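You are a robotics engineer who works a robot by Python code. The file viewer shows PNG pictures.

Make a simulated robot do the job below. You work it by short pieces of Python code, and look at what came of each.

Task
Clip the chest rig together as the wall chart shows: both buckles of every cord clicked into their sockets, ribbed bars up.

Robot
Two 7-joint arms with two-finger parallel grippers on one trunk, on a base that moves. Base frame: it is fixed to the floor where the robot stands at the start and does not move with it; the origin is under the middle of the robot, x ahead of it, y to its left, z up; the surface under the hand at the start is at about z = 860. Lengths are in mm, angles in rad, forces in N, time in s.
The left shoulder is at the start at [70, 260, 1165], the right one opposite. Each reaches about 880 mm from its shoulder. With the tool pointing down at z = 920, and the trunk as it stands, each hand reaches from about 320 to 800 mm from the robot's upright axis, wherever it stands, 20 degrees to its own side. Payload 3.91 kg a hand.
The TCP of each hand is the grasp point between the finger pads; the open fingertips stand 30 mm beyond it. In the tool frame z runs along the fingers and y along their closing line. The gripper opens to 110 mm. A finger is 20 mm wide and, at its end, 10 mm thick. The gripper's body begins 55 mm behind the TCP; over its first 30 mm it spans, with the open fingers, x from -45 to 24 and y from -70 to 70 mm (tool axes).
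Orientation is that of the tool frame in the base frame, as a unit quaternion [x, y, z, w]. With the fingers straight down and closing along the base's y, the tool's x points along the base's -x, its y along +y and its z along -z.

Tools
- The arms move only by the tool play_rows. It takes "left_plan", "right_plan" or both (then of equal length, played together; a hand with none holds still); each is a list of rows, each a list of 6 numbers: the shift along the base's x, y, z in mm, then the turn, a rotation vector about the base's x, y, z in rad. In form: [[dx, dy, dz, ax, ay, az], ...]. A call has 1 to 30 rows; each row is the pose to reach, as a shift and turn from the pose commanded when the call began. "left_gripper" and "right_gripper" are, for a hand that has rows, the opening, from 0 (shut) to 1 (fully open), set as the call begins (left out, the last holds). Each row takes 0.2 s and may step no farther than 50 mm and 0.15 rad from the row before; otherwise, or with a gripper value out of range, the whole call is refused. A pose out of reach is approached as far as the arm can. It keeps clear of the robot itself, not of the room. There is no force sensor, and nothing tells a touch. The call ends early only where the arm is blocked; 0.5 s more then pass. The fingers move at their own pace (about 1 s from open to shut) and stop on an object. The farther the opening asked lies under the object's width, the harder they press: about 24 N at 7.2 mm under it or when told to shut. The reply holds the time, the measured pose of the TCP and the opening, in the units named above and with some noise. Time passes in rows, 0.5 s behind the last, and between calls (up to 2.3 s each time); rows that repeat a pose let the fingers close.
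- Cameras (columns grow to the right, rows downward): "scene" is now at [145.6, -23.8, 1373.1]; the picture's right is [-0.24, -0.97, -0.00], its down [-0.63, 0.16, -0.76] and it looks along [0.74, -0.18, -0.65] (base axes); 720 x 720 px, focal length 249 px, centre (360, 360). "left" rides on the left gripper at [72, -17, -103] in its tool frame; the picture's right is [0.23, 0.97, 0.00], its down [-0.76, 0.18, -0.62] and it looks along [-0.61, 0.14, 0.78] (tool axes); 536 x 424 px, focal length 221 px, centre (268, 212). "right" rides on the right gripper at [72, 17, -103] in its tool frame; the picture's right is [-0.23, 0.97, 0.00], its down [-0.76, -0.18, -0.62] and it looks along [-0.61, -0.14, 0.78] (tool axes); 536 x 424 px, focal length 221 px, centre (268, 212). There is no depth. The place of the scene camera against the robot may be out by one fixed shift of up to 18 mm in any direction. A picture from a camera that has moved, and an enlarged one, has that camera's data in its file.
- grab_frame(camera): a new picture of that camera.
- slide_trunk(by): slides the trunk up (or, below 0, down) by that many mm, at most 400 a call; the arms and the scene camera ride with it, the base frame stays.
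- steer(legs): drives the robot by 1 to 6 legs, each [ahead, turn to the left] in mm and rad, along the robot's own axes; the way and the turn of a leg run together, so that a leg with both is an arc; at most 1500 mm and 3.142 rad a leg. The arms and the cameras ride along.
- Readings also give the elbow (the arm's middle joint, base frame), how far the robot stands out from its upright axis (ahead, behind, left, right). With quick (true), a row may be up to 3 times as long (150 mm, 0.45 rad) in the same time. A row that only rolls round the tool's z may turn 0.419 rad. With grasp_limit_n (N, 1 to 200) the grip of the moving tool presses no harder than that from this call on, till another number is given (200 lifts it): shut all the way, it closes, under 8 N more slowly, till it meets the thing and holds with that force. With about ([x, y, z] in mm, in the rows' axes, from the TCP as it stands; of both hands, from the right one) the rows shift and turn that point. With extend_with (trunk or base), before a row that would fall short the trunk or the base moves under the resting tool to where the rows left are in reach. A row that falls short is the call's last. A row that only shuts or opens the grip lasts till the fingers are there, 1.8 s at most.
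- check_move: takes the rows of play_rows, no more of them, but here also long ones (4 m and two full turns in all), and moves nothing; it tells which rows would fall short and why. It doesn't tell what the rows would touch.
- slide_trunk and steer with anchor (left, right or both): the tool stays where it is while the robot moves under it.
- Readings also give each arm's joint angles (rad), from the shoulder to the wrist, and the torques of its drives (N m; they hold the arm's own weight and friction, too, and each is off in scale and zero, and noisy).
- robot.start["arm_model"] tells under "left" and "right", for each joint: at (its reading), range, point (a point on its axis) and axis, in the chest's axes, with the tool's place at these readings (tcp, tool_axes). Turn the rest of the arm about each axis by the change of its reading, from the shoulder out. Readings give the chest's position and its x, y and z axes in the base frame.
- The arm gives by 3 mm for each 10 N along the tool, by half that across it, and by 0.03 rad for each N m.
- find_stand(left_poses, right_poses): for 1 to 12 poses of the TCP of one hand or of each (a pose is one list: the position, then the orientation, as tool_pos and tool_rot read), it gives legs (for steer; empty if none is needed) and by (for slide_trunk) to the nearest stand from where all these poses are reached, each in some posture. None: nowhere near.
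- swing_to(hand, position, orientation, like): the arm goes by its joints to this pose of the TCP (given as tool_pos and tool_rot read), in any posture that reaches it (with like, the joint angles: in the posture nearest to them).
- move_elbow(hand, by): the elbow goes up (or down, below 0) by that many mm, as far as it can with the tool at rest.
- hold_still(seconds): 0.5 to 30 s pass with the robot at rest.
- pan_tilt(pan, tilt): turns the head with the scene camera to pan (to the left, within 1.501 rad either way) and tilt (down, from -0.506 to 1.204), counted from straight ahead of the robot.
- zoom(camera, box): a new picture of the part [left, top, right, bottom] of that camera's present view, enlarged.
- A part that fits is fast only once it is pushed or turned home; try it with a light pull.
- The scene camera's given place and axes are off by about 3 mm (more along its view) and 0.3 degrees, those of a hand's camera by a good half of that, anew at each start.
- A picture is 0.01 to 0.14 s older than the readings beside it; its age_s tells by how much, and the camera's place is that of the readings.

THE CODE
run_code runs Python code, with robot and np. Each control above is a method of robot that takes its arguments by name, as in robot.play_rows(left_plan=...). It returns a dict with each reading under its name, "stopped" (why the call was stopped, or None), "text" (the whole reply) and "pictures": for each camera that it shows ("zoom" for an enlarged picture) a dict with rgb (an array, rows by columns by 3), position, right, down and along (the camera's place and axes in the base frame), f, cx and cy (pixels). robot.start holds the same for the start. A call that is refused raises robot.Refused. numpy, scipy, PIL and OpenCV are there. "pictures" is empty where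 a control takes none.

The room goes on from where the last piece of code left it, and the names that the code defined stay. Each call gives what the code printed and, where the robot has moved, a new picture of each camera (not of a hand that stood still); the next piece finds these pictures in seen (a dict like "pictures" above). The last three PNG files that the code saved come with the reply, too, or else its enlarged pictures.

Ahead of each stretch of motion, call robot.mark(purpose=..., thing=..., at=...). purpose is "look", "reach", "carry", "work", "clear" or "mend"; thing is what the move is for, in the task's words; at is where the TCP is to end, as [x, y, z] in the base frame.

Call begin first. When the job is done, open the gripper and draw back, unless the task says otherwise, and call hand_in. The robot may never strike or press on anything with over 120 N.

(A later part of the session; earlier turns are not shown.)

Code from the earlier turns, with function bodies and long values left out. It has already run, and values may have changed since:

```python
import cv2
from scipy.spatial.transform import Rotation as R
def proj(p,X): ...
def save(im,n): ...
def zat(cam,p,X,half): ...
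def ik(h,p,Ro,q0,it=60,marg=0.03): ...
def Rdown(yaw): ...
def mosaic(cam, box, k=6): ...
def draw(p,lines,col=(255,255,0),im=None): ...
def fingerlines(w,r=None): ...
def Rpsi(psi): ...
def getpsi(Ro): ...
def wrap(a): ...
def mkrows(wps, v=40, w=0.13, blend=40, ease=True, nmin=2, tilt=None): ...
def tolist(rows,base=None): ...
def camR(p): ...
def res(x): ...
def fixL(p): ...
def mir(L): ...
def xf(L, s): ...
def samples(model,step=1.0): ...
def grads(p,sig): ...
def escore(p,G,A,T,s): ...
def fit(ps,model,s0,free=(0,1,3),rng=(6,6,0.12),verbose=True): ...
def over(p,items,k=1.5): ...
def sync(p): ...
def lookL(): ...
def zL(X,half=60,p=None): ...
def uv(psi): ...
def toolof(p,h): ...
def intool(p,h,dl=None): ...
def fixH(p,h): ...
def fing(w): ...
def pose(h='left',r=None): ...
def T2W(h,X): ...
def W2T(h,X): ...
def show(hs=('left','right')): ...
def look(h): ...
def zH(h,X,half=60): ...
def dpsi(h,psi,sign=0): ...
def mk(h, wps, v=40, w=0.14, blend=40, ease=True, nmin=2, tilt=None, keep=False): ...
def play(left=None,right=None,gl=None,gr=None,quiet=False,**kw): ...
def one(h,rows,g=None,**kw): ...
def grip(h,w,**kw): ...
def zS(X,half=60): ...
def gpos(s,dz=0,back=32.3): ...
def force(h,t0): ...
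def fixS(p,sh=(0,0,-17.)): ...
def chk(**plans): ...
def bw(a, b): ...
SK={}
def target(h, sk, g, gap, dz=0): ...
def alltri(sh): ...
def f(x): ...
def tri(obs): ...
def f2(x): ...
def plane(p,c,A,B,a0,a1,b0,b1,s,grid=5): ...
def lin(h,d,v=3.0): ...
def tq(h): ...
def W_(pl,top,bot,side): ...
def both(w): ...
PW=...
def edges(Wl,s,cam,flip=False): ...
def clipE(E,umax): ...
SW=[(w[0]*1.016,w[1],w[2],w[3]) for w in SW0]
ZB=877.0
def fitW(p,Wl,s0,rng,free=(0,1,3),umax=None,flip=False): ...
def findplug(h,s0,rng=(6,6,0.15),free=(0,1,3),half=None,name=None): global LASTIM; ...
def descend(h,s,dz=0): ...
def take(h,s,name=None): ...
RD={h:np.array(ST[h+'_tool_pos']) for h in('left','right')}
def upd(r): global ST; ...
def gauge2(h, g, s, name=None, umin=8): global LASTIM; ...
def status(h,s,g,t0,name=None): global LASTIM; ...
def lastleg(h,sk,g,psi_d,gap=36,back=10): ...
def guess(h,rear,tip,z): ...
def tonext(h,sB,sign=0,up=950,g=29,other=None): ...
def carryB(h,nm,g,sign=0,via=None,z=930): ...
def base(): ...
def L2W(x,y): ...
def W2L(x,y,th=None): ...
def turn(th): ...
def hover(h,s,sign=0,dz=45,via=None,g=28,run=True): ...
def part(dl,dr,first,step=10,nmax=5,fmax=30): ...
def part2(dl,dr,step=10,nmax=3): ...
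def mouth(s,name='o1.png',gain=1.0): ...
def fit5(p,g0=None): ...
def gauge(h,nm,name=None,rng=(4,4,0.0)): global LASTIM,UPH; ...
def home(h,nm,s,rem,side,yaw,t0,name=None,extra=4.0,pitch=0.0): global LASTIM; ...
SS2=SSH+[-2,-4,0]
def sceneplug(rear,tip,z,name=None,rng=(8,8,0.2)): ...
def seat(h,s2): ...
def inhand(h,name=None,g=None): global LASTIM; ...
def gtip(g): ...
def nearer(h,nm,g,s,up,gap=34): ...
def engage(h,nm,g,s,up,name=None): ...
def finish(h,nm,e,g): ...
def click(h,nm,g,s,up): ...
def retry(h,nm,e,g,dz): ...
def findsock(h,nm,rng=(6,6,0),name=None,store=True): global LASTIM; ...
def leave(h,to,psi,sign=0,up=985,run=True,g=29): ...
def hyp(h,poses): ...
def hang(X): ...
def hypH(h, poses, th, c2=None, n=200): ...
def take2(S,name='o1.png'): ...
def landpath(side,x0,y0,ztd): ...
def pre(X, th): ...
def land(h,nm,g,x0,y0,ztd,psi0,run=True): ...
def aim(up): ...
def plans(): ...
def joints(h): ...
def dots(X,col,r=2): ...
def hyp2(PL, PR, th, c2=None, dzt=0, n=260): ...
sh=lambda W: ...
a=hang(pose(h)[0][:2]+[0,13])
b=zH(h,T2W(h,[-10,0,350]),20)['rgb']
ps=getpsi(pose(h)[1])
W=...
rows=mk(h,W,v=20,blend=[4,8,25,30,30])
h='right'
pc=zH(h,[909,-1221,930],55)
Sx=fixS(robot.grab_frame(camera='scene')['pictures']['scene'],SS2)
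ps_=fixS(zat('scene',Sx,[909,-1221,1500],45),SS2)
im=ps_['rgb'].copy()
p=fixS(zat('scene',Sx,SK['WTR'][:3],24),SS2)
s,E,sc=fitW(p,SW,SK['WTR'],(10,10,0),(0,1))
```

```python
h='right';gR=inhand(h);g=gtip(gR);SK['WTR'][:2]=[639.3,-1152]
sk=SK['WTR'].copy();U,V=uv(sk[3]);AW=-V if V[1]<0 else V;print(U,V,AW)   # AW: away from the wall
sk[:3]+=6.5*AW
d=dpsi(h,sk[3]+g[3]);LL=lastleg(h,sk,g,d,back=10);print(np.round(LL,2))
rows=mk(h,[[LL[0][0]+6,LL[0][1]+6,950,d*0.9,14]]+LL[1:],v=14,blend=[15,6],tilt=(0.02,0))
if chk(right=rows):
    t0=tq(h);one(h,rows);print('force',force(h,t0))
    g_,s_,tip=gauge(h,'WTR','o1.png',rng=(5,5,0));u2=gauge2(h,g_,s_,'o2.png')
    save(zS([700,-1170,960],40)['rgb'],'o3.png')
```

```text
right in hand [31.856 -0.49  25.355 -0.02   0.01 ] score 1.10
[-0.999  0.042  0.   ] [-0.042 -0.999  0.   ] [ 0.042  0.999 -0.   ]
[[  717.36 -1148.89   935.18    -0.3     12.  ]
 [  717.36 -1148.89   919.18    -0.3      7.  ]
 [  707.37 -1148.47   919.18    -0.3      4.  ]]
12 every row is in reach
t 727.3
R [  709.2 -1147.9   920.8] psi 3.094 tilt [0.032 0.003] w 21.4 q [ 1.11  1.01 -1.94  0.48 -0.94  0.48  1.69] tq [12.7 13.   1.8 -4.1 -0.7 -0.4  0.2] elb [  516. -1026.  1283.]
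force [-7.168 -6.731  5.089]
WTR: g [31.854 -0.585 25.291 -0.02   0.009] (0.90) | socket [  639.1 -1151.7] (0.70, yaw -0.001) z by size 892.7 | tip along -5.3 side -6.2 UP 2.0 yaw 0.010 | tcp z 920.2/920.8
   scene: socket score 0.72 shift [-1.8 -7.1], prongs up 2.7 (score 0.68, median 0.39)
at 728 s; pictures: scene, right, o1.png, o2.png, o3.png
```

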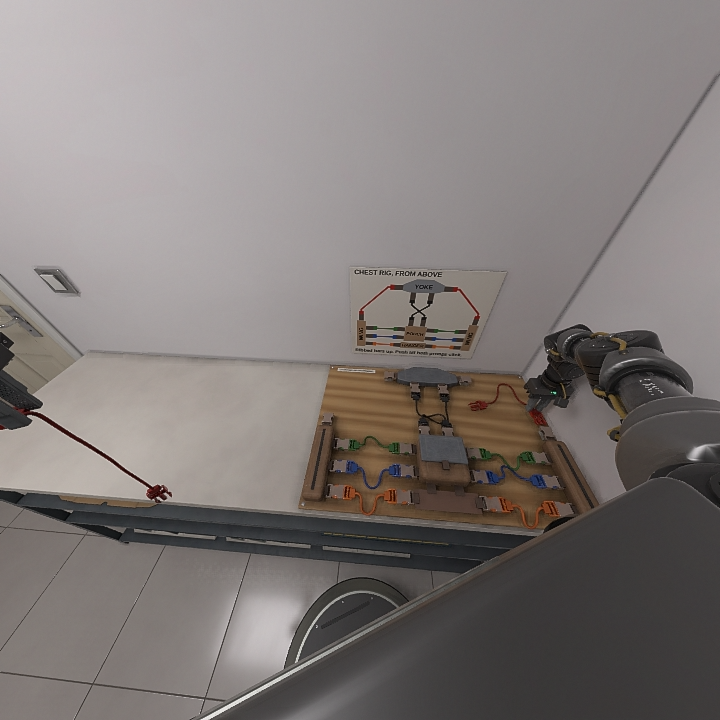

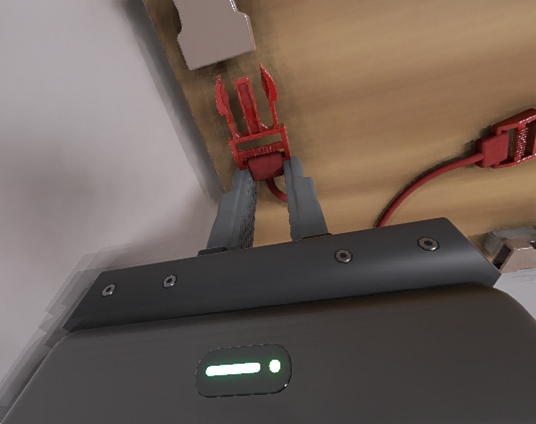

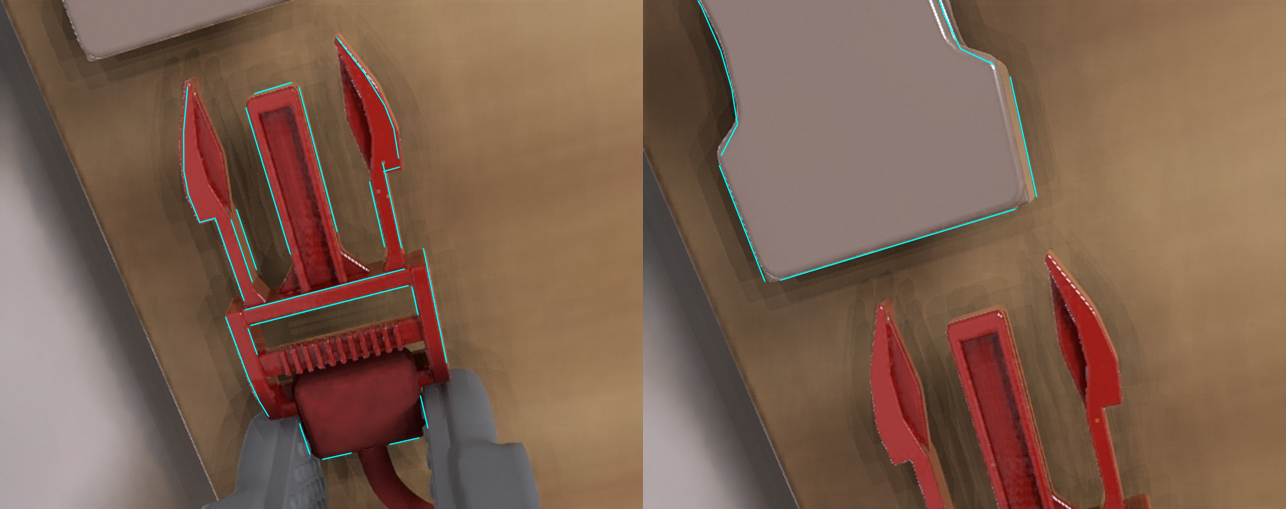

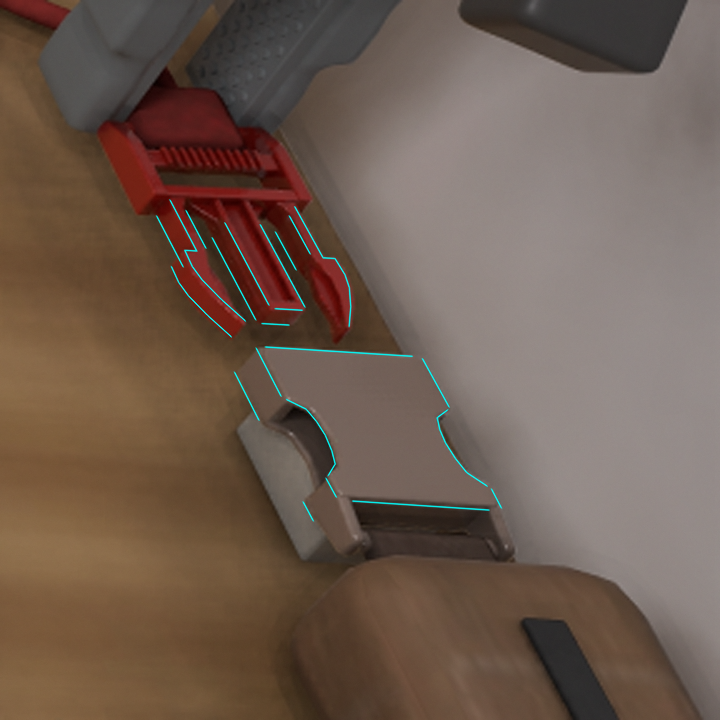

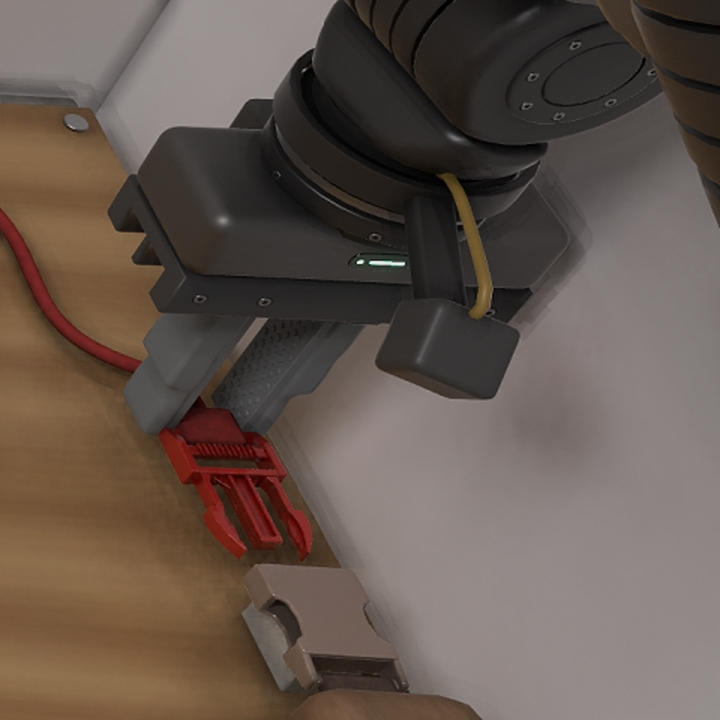

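```python
h='right';look(h);P,A=joints(h);tau=tq(h);print(tau,t0)
for c in ([0,-57,-60],[0,-57,-100],[22,-57,-100],[-22,-57,-100],[0,-57,-190]):
    cw=T2W(h,c);J=np.cross(A[4:],cw-P[4:])/1000;print(c,np.round(cw,1),np.round(np.linalg.solve(J,tau[4:]-t0[4:]),1))
print(np.round(P),np.round(A,2))
a=zH(h,T2W(h,[22,-56,-66]),70)['rgb'];b=zS(T2W(h,[22,-57,-85]),14)['rgb']
save(np.hstack([cv2.resize(a,(910,720)),b]),'o1.png')
save(zS(T2W(h,[0,-30,-180]),55)['rgb'],'o2.png')
```

```text
[12.74 13.02  1.75 -4.09 -0.7  -0.41  0.22] [16.36  4.26  2.99 -3.02 -0.13  0.12 -0.02]
[0, -57, -60] [  705.  -1202.2   981.8] [ -1.5  45.8 106.2]
[0, -57, -100] [  705.2 -1201.1  1021.8] [-2.6 28.7 52. ]
[22, -57, -100] [  683.2 -1199.9  1021.9] [ 1.2 12.8 29.2]
[-22, -57, -100] [  727.1 -1202.2  1021.7] [-3.  -3.2  4.3]
[0, -57, -190] [  705.7 -1198.5  1111.8] [-4.5 -7.7  9.6]
[[  189.  -747.  1395.]
 [  217.  -814.  1395.]
 [  303.  -883.  1368.]
 [  514. -1024.  1284.]
 [  706. -1104.  1178.]
 [  709. -1141.  1110.]
 [  708. -1143.  1055.]] [[ 0.38 -0.93  0.  ]
 [-0.41 -0.17 -0.89]
 [ 0.76 -0.61 -0.24]
 [ 0.57  0.44  0.7 ]
 [ 0.07 -0.87  0.49]
 [ 1.    0.07 -0.01]
 [-0.01 -0.03 -1.  ]]
at 728 s; pictures: o1.png, o2.png
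```

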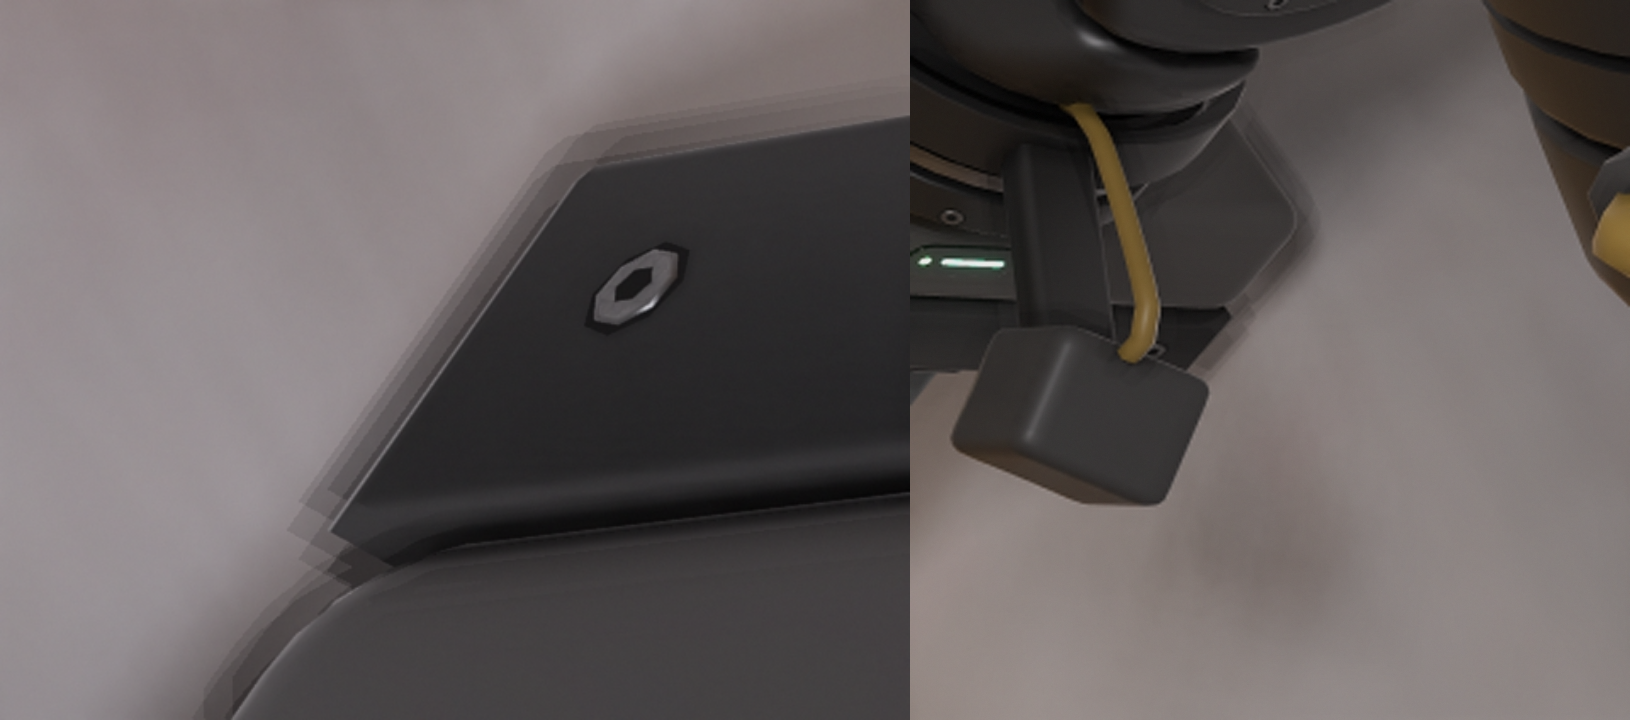

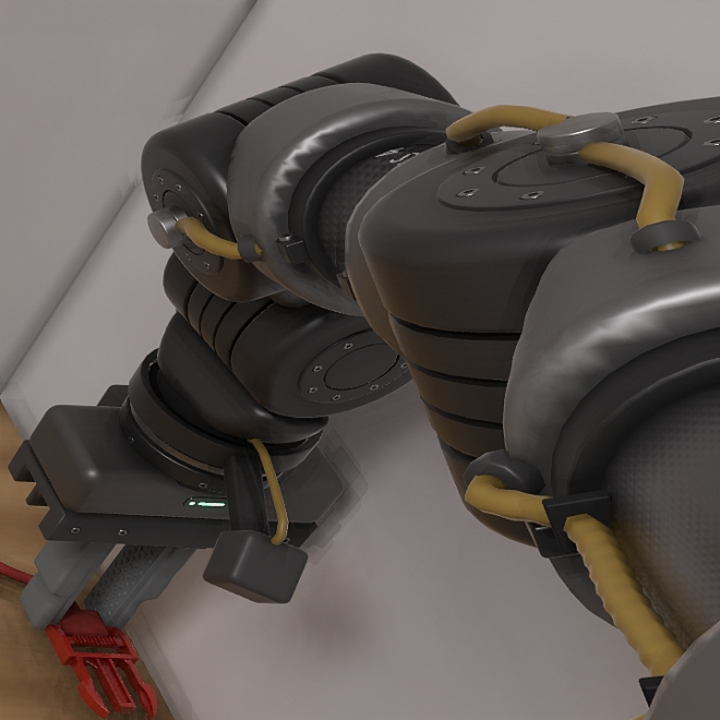

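```python
h='right';sW=s_.copy();gW=g_.copy();U,V=uv(sW[3]);AW=-V
BODY=np.array([[x,-55.5,z] for x in(-22.4,22.4) for z in(-55,-105)])
def wallgap(P,Rm): return ((P+BODY@Rm.T-sW[:3])@AW).min()
look(h);W0=wallgap(*pose(h));print('wall at',W0)
def slant(depth,b,al,rho,dz=0,g=None):
    g=gW if g is None else g
    tipT=np.array(xf([[31,0,0]],g)[0]);psi=sW[3]+g[3]+al
    Rm=R.from_rotvec(rho*uv(sW[3]+al)[0]).as_matrix()@Rpsi(psi)
    return sW[:3]+depth*U+b*AW+[0,0,dz]-Rm@tipT,Rm
def torows(poses,ref):
    print('   gaps to the wall',[round(wallgap(*q)-W0,1) for q in poses])
    return [(P-ref[0],R.from_matrix(Rm@ref[1].T)) for P,Rm in poses]
ref=(np.array([707.9,-1148.3,919.7]),Rpsi(3.086)@R.from_rotvec([0.023,0,0]).as_matrix())
rows=torows([slant(-6,6.5,0.05,0.03,0.3),slant(-6,4,0.12,0.03,0.3),slant(-6,1.2,0.18,0.03,0.3),slant(-6,-0.3,0.21,0.028,0.3)],ref)
if chk(right=rows):
    robot.mark(purpose='mend',thing='red buckle to the wing socket, with the gripper off the wall',at=list(slant(-6,0,0.2,0.03)[0]))
    one(h,rows)
    g_,s_,tip=gauge(h,'WTR','o1.png',rng=(5,5,0));u2=gauge2(h,g_,s_,'o2.png');print('gap',wallgap(*pose(h))-W0)
```

```text
wall at -46.56982763018987
   gaps to the wall [np.float64(2.5), np.float64(3.0), np.float64(3.0), np.float64(2.8)]
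4 every row is in reach
t 728.8
R [  706.  -1144.1   920.3] psi -2.997 tilt [0.03 0.  ] w 21.4 q [ 1.13  1.06 -1.92  0.62 -0.91  0.4   1.56] tq [14.2  8.8  3.3 -2.7  0.   0.2 -0.1] elb [  510. -1042.  1296.]
WTR: g [31.936 -0.54  25.099 -0.017  0.005] (0.92) | socket [  638.7 -1152. ] (0.66, yaw 0.010) z by size 893.9 | tip along -3.9 side 1.3 UP 1.4 yaw 0.204 | tcp z 920.6/920.3
   scene: socket score 0.73 shift [-2.6 -7.3], prongs up 1.4 (score 0.65, median 0.45)
gap 1.0877516592730885
at 729 s; pictures: scene, right, o1.png, o2.png
```

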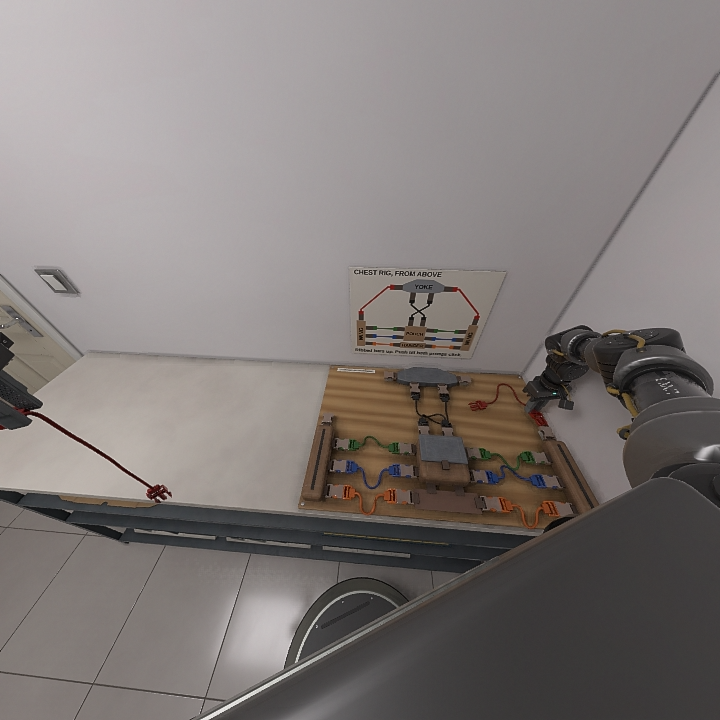

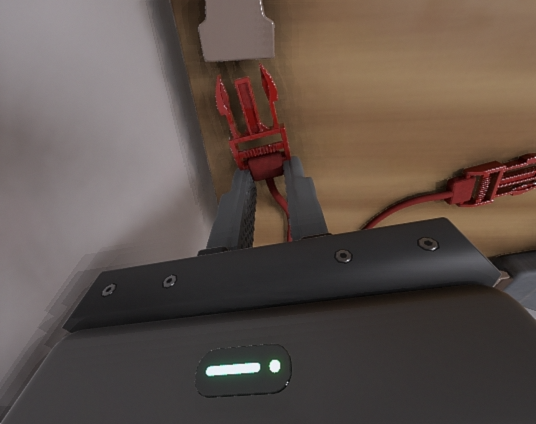

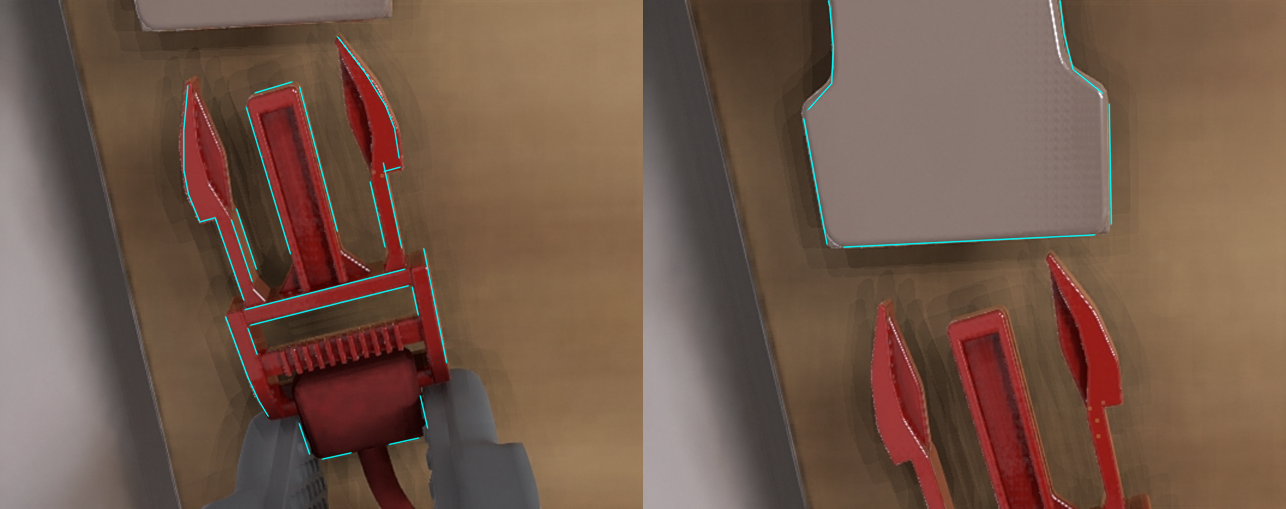

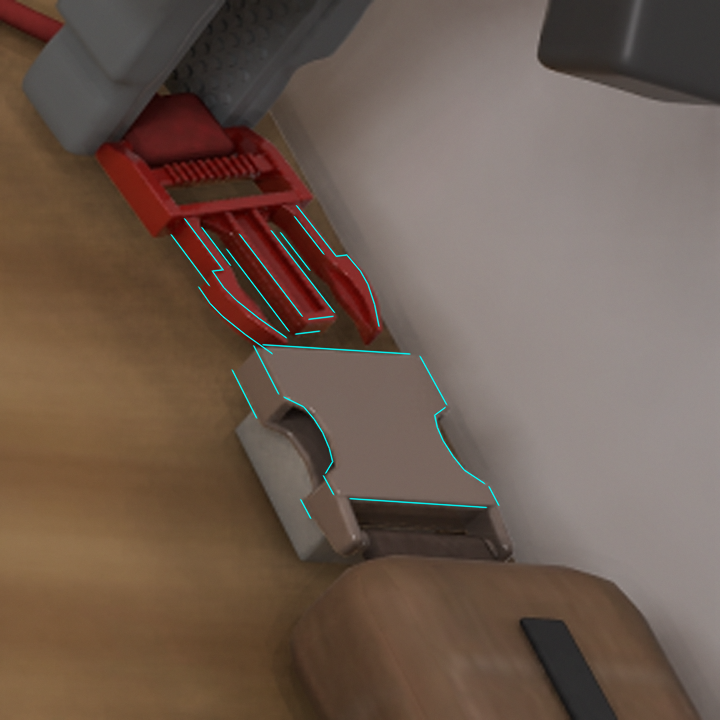

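```python
h='right';sW=s_.copy();gW=g_.copy();W0=-46.4
P0,R0=pose(h);P0=P0.copy();P0[2]=(P0[2]+RD[h][2])/2
tipnow=P0+R0@np.array(xf([[31,0,0]],gW)[0]);dz0=tipnow[2]-sW[2];print('tip dz',dz0,(tipnow-sW[:3])@U,(tipnow-sW[:3])@AW)
DZc=dz0-1.0
PS=[slant(-4.2,-0.6,0.205,0.028,DZc),slant(-2.8,-0.6,0.205,0.028,DZc),slant(0.5,-0.6,0.205,0.028,DZc),slant(4.0,-0.6,0.2,0.032,DZc)]
rows=torows(PS,(P0,R0));t0=tq(h)
robot.mark(purpose='work',thing='red buckle into the right wing socket',at=list(slant(31,0,0,0.14)[0]))
one(h,rows);print('F',force(h,t0))
def state(h,name='o1.png'):
    look(h);pw=zH(h,T2W(h,[45,0,25]),90);s2,Es,_=fitW(pw,SW,sW,(3,3,0),(0,1))
    g2,E,sc=fitW(intool(pw,h),PW,gW,(1.25,1.25,0.08),(0,1,3),umax=24,flip=True)
    tp=T2W(h,xf([[31,0,0]],np.r_[g2[:4],gW[4]])[0]);al=wrap(getpsi(pose(h)[1])-g2[3]-sW[3])
    print('depth %.1f away %.1f up %.1f slant %.3f | wall gap %.1f | g %s'%((tp-s2[:3])@U,(tp-s2[:3])@AW,tp[2]-sW[2],al,wallgap(*pose(h))-W0,np.round(g2[:4],3)))
    b=zS(sW[:3]-10*U,18)['rgb'];a=over(pw,[(Es,s2),([T2W(h,xf(L,g2)) for L in E],None)],1.7)
    save(np.hstack([a[:720],b[:a.shape[0]]]),name);return (tp-s2[:3])@U,(tp-s2[:3])@AW
dep,bb=state(h)
```

```text
tip dz 1.5116221064118918 -3.9474811800743392 -1.3464872688501375
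   gaps to the wall [np.float64(2.1), np.float64(2.1), np.float64(2.1), np.float64(2.2)]
t 730.0
R [  698.2 -1140.8   918.9] psi -2.995 tilt [ 0.03  -0.004] w 21.4 q [ 1.12  1.11 -1.89  0.71 -0.91  0.34  1.58] tq [13.4  8.1  3.3 -1.6 -0.7  0.6  0. ] elb [  500. -1056.  1303.]
F [-2.782  2.2    0.328]
depth 2.9 away 0.5 up -0.5 slant 0.207 | wall gap 3.1 | g [31.884 -0.67  25.099 -0.019]
at 730 s; pictures: scene, right, o1.png
```

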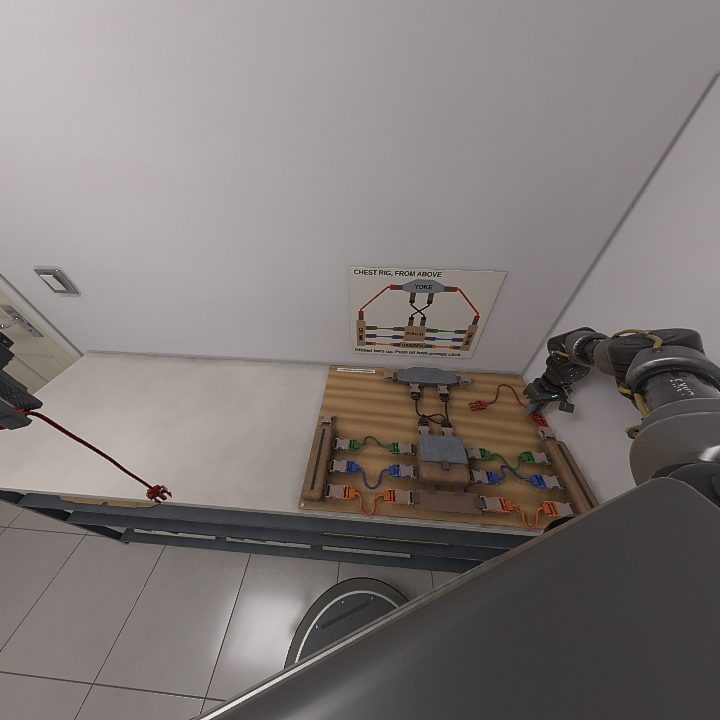

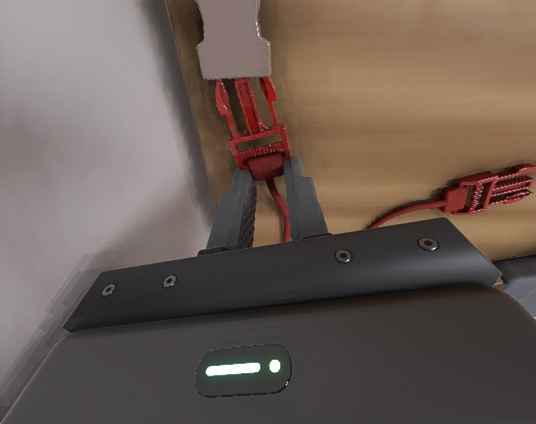

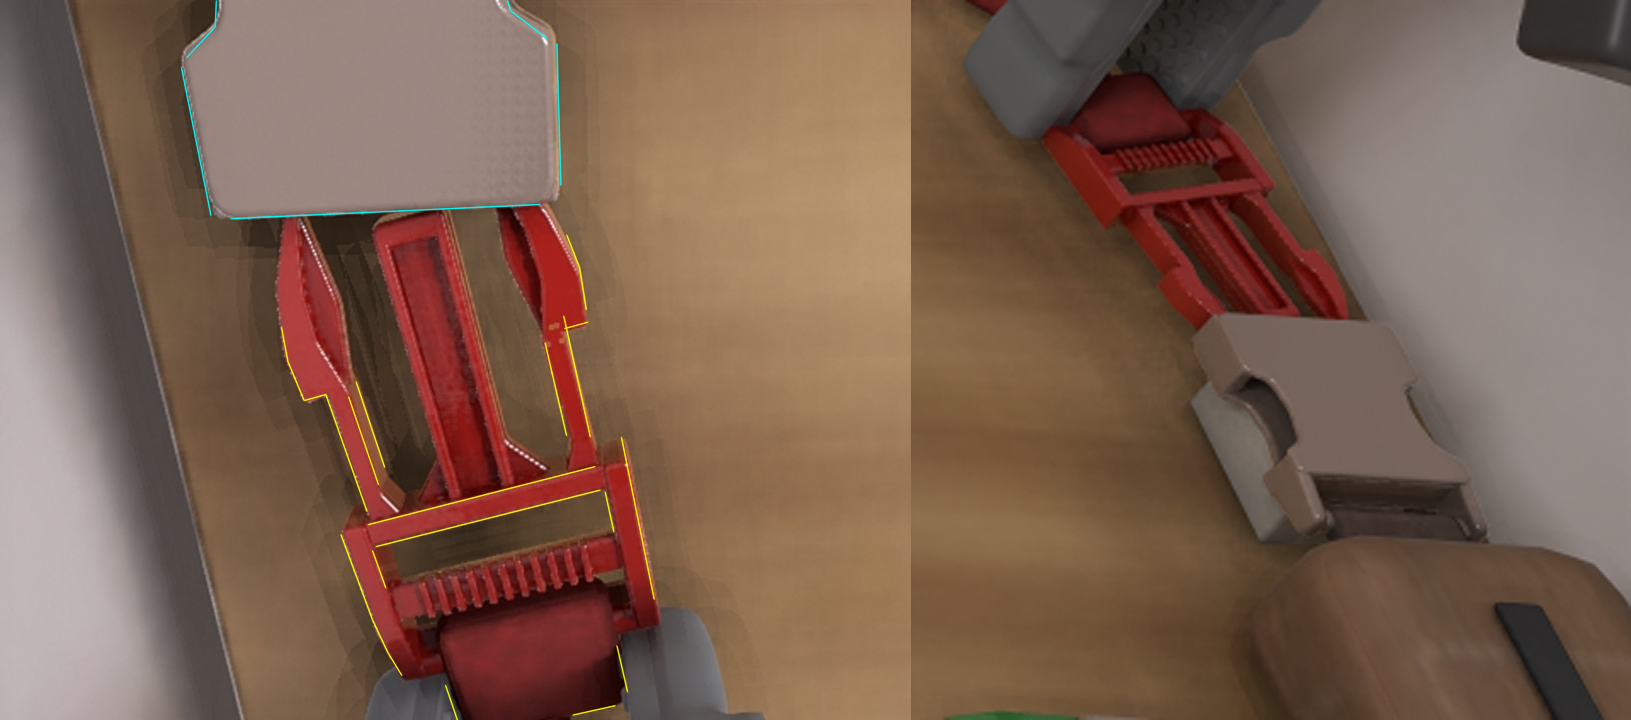

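```python
ref=PS[-1]
PS=[slant(4.5,-1.0,0.185,0.035,DZc),slant(6.0,-1.0,0.175,0.042,DZc),slant(7.5,-0.9,0.16,0.05,DZc)]
one(h,torows(PS,ref));print('F',force(h,t0));dep,bb=state(h)
```

```text
gaps to the wall [np.float64(1.3), np.float64(1.4), np.float64(1.4)]
t 730.8
R [  696.7 -1143.7   917.6] psi -3.039 tilt [0.054 0.001] w 21.4 q [ 1.12  1.11 -1.87  0.72 -0.92  0.31  1.62] tq [12.3  8.1  3.6 -0.7 -0.9  0.8  0.1] elb [  502. -1055.  1300.]
F [-4.647  3.218 -0.09 ]
depth 6.2 away -0.6 up -0.5 slant 0.164 | wall gap 0.8 | g [31.889 -0.72  25.099 -0.019]
at 731 s; pictures: scene, o1.png
```

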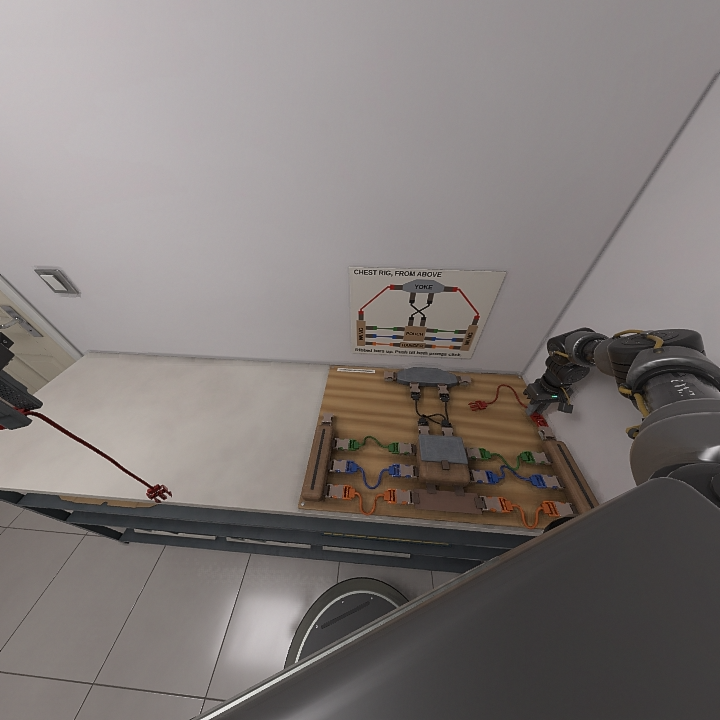

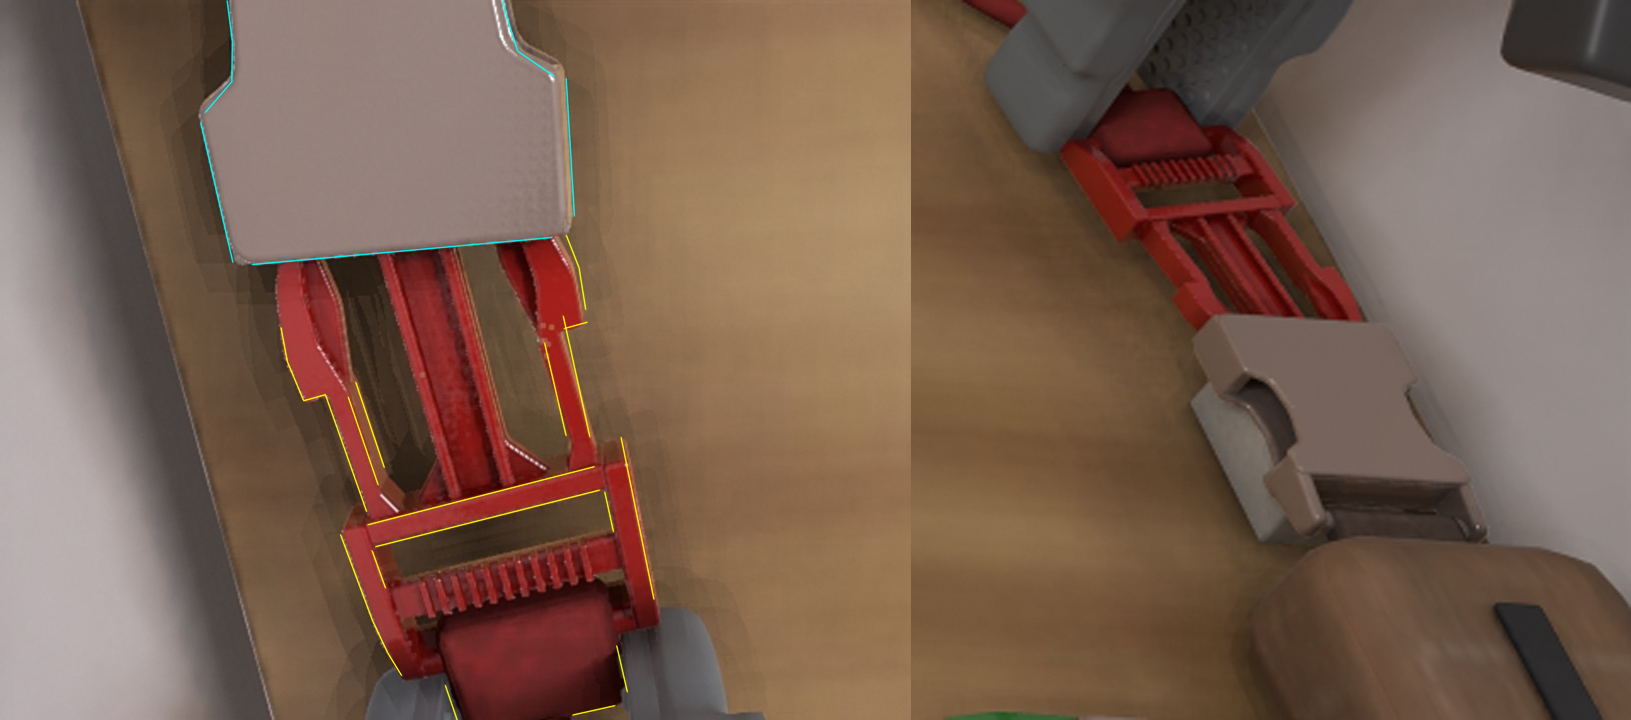

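```python
ref=PS[-1]
PS=[slant(8.2,-0.7,0.125,0.075,DZc),slant(9.2,-0.5,0.085,0.1,DZc),slant(10.8,-0.2,0.05,0.122,DZc),slant(13,0,0.025,0.136,DZc),slant(16,0,0.012,0.142,DZc)]
one(h,torows(PS,ref));print('F',force(h,t0));dep,bb=state(h)
```

```text
gaps to the wall [np.float64(2.1), np.float64(2.6), np.float64(3.3), np.float64(3.7), np.float64(3.5)]
t 732.1
R [  691.3 -1149.6   917. ] psi 3.102 tilt [ 0.138 -0.011] w 21.1 q [ 1.11  1.14 -1.82  0.81 -0.95  0.16  1.78] tq [10.2  8.6  2.5 -0.  -2.9  1.   0.1] elb [  493. -1067.  1306.]
F [-10.529   4.767   1.233]
depth 10.7 away 0.5 up -1.3 slant 0.018 | wall gap 2.9 | g [31.771 -0.808 25.099 -0.014]
at 732 s; pictures: scene, right, o1.png
```

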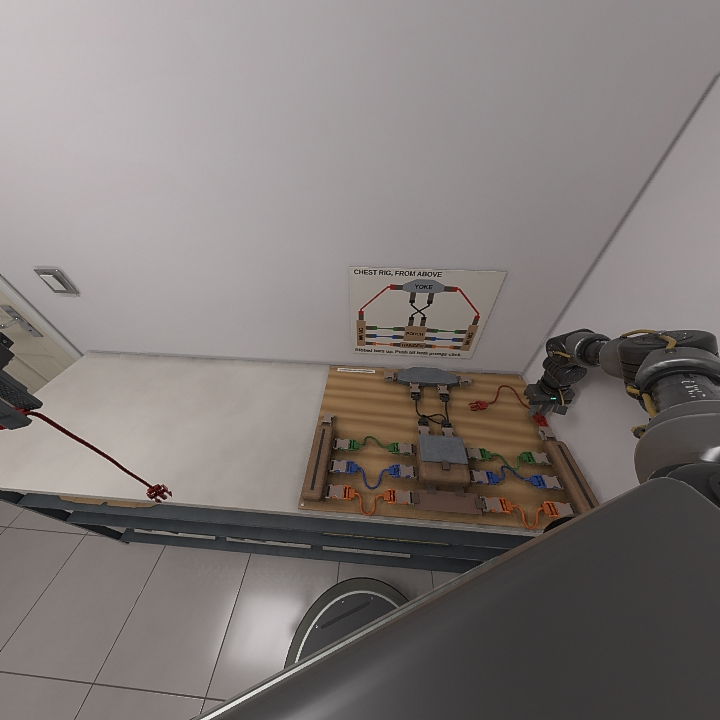

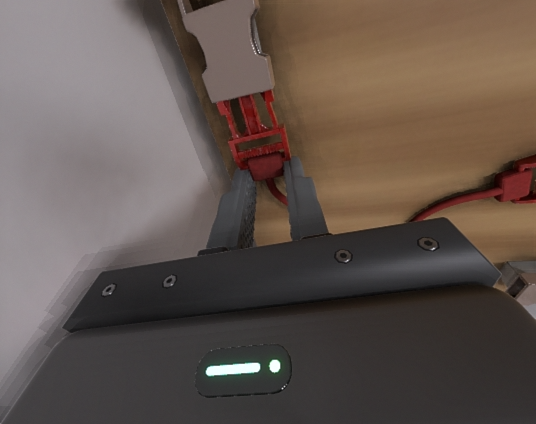

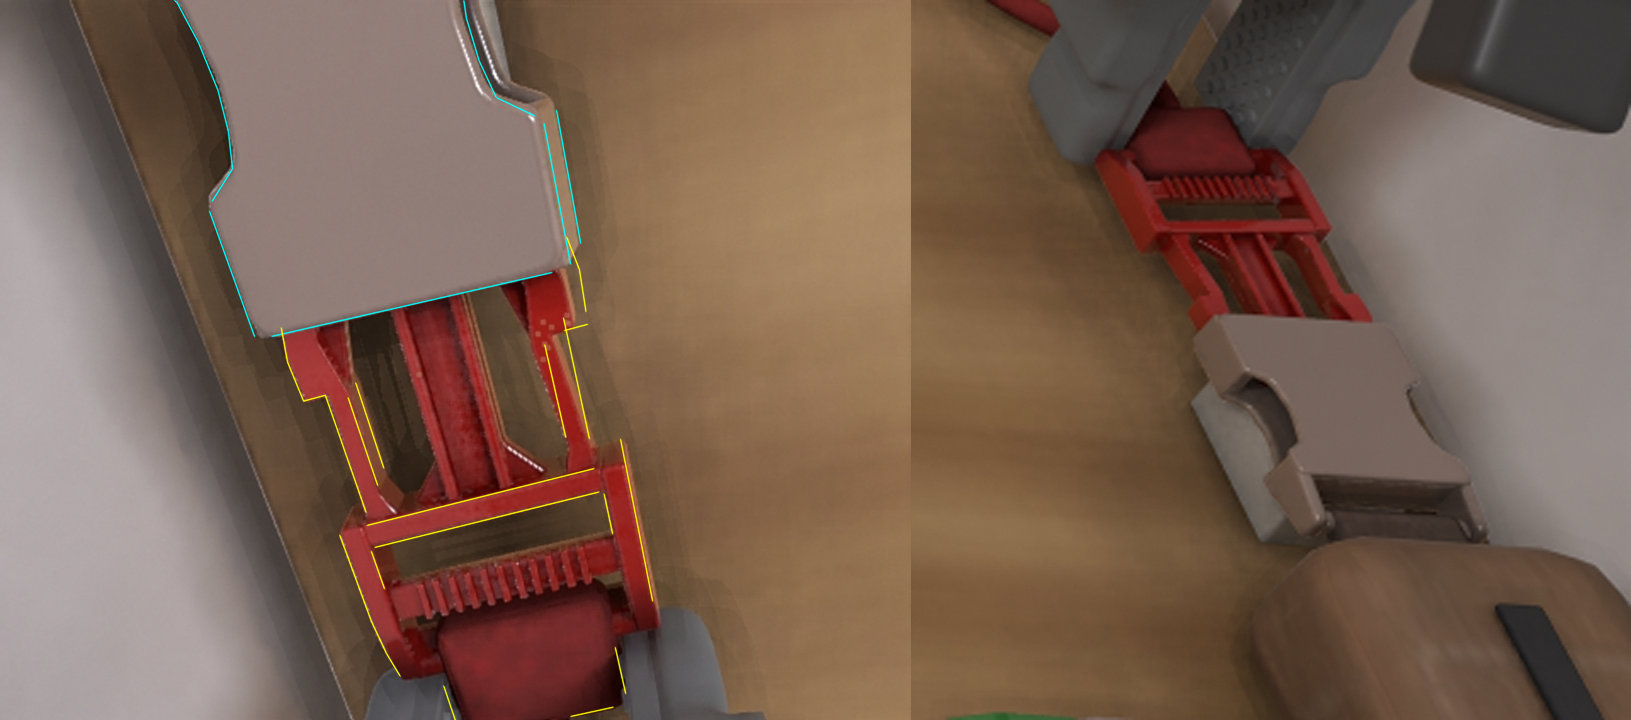

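```python
ref=PS[-1]
PS=[slant(16.5,-0.8,0.012,0.137,DZc+0.3),slant(19,-1.0,0.01,0.135,DZc+0.3),slant(22,-1.0,0.008,0.135,DZc+0.3),slant(25,-0.9,0.006,0.135,DZc+0.3)]
one(h,torows(PS,ref));print('F',force(h,t0));dep,bb=state(h)
```

```text
gaps to the wall [np.float64(2.2), np.float64(1.7), np.float64(1.5), np.float64(1.5)]
t 733.3
R [  686.5 -1151.2   918. ] psi 3.098 tilt [ 0.126 -0.011] w 21.1 q [ 1.1   1.17 -1.81  0.85 -0.94  0.15  1.79] tq [ 8.1 10.4  1.4  0.3 -3.5  0.8  0.1] elb [  485. -1072.  1311.]
F [-13.941   3.631   1.341]
depth 17.1 away -0.2 up -1.4 slant 0.006 | wall gap 1.8 | g [31.66  -0.754 25.099 -0.007]
at 733 s; pictures: scene, right, o1.png
```

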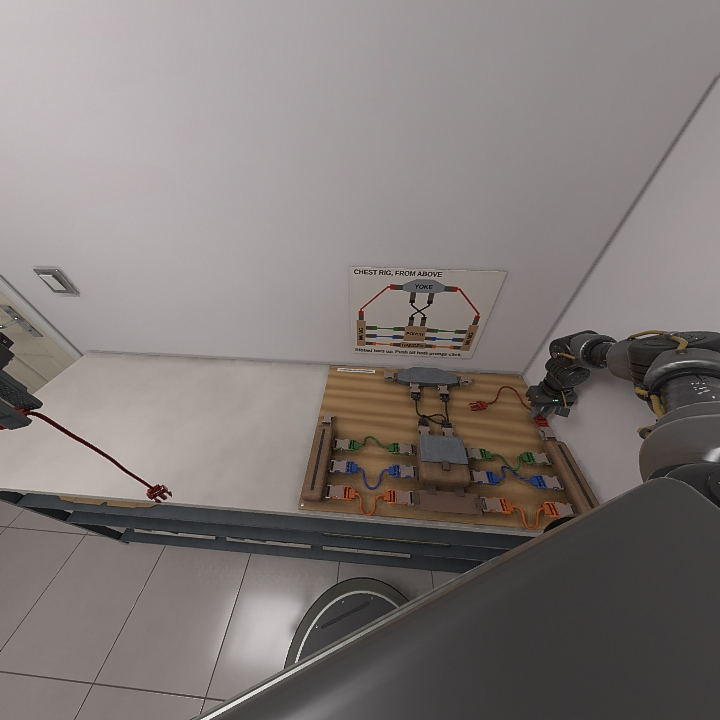

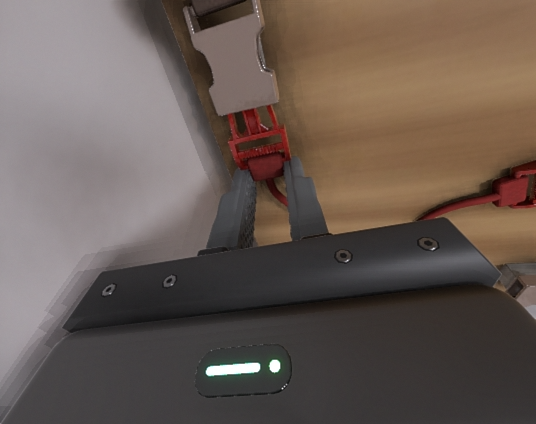

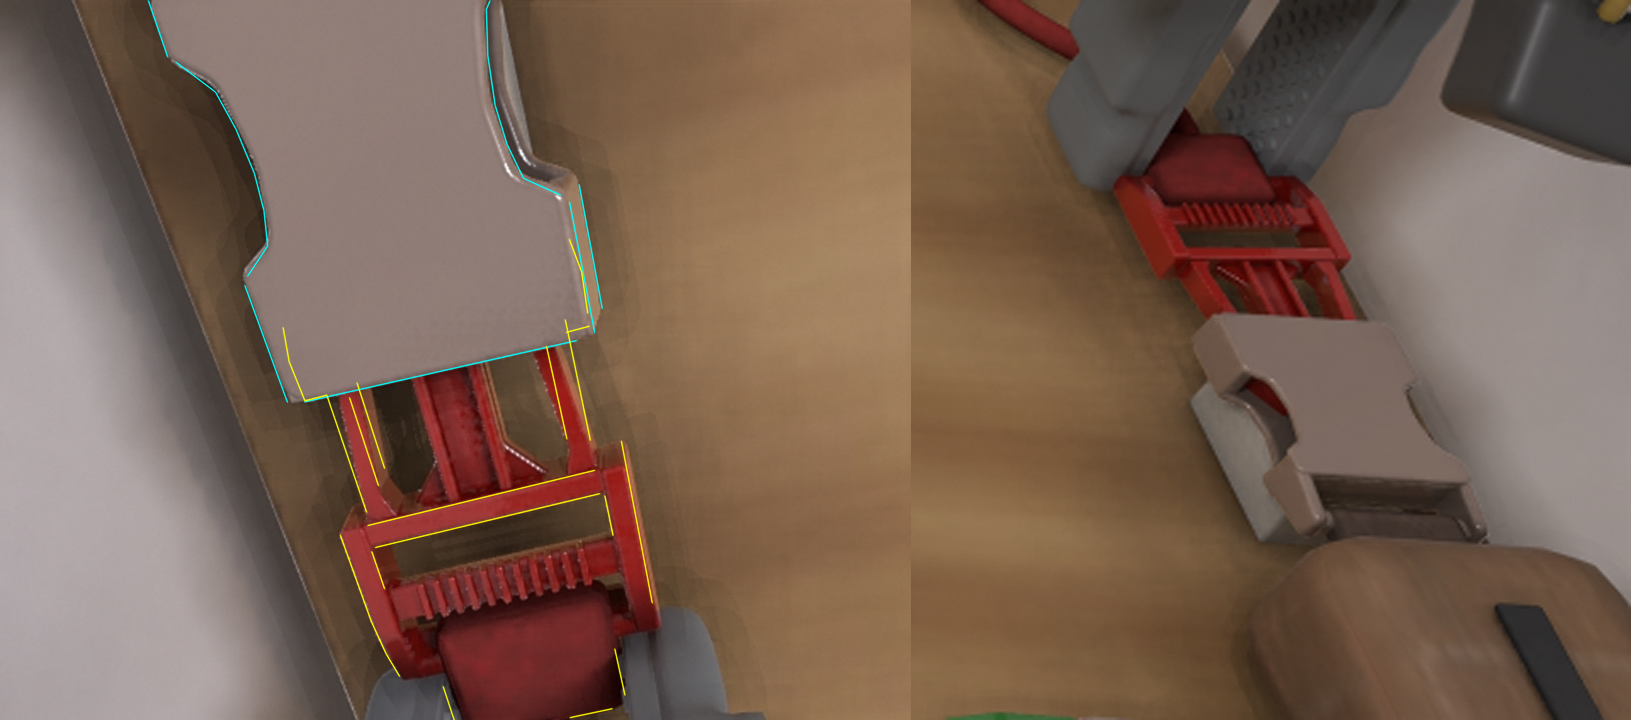

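```python
ref=PS[-1]
PS=[slant(d_,-0.9,0.005,0.135,DZc+0.4) for d_ in(25,25,27,30,33,36)]
one(h,torows(PS,ref),0,grasp_limit_n=9);print('F',force(h,t0));dep,bb=state(h)
```

```text
gaps to the wall [np.float64(1.4), np.float64(1.4), np.float64(1.4), np.float64(1.4), np.float64(1.4), np.float64(1.4)]
t 735.0
R [  671.5 -1149.2   917.6] psi 3.094 tilt [ 0.13  -0.009] w 21.4 q [ 1.08  1.21 -1.79  0.94 -0.93  0.11  1.83] tq [ 9.8 10.1  3.   0.5 -2.6  1.   0.1] elb [  476. -1084.  1316.]
F [-11.829   4.795   4.541]
depth 30.4 away -0.1 up -0.9 slant -0.005 | wall gap 1.1 | g [31.458 -0.642 25.099 -0.001]
at 735 s; pictures: scene, right, o1.png
```

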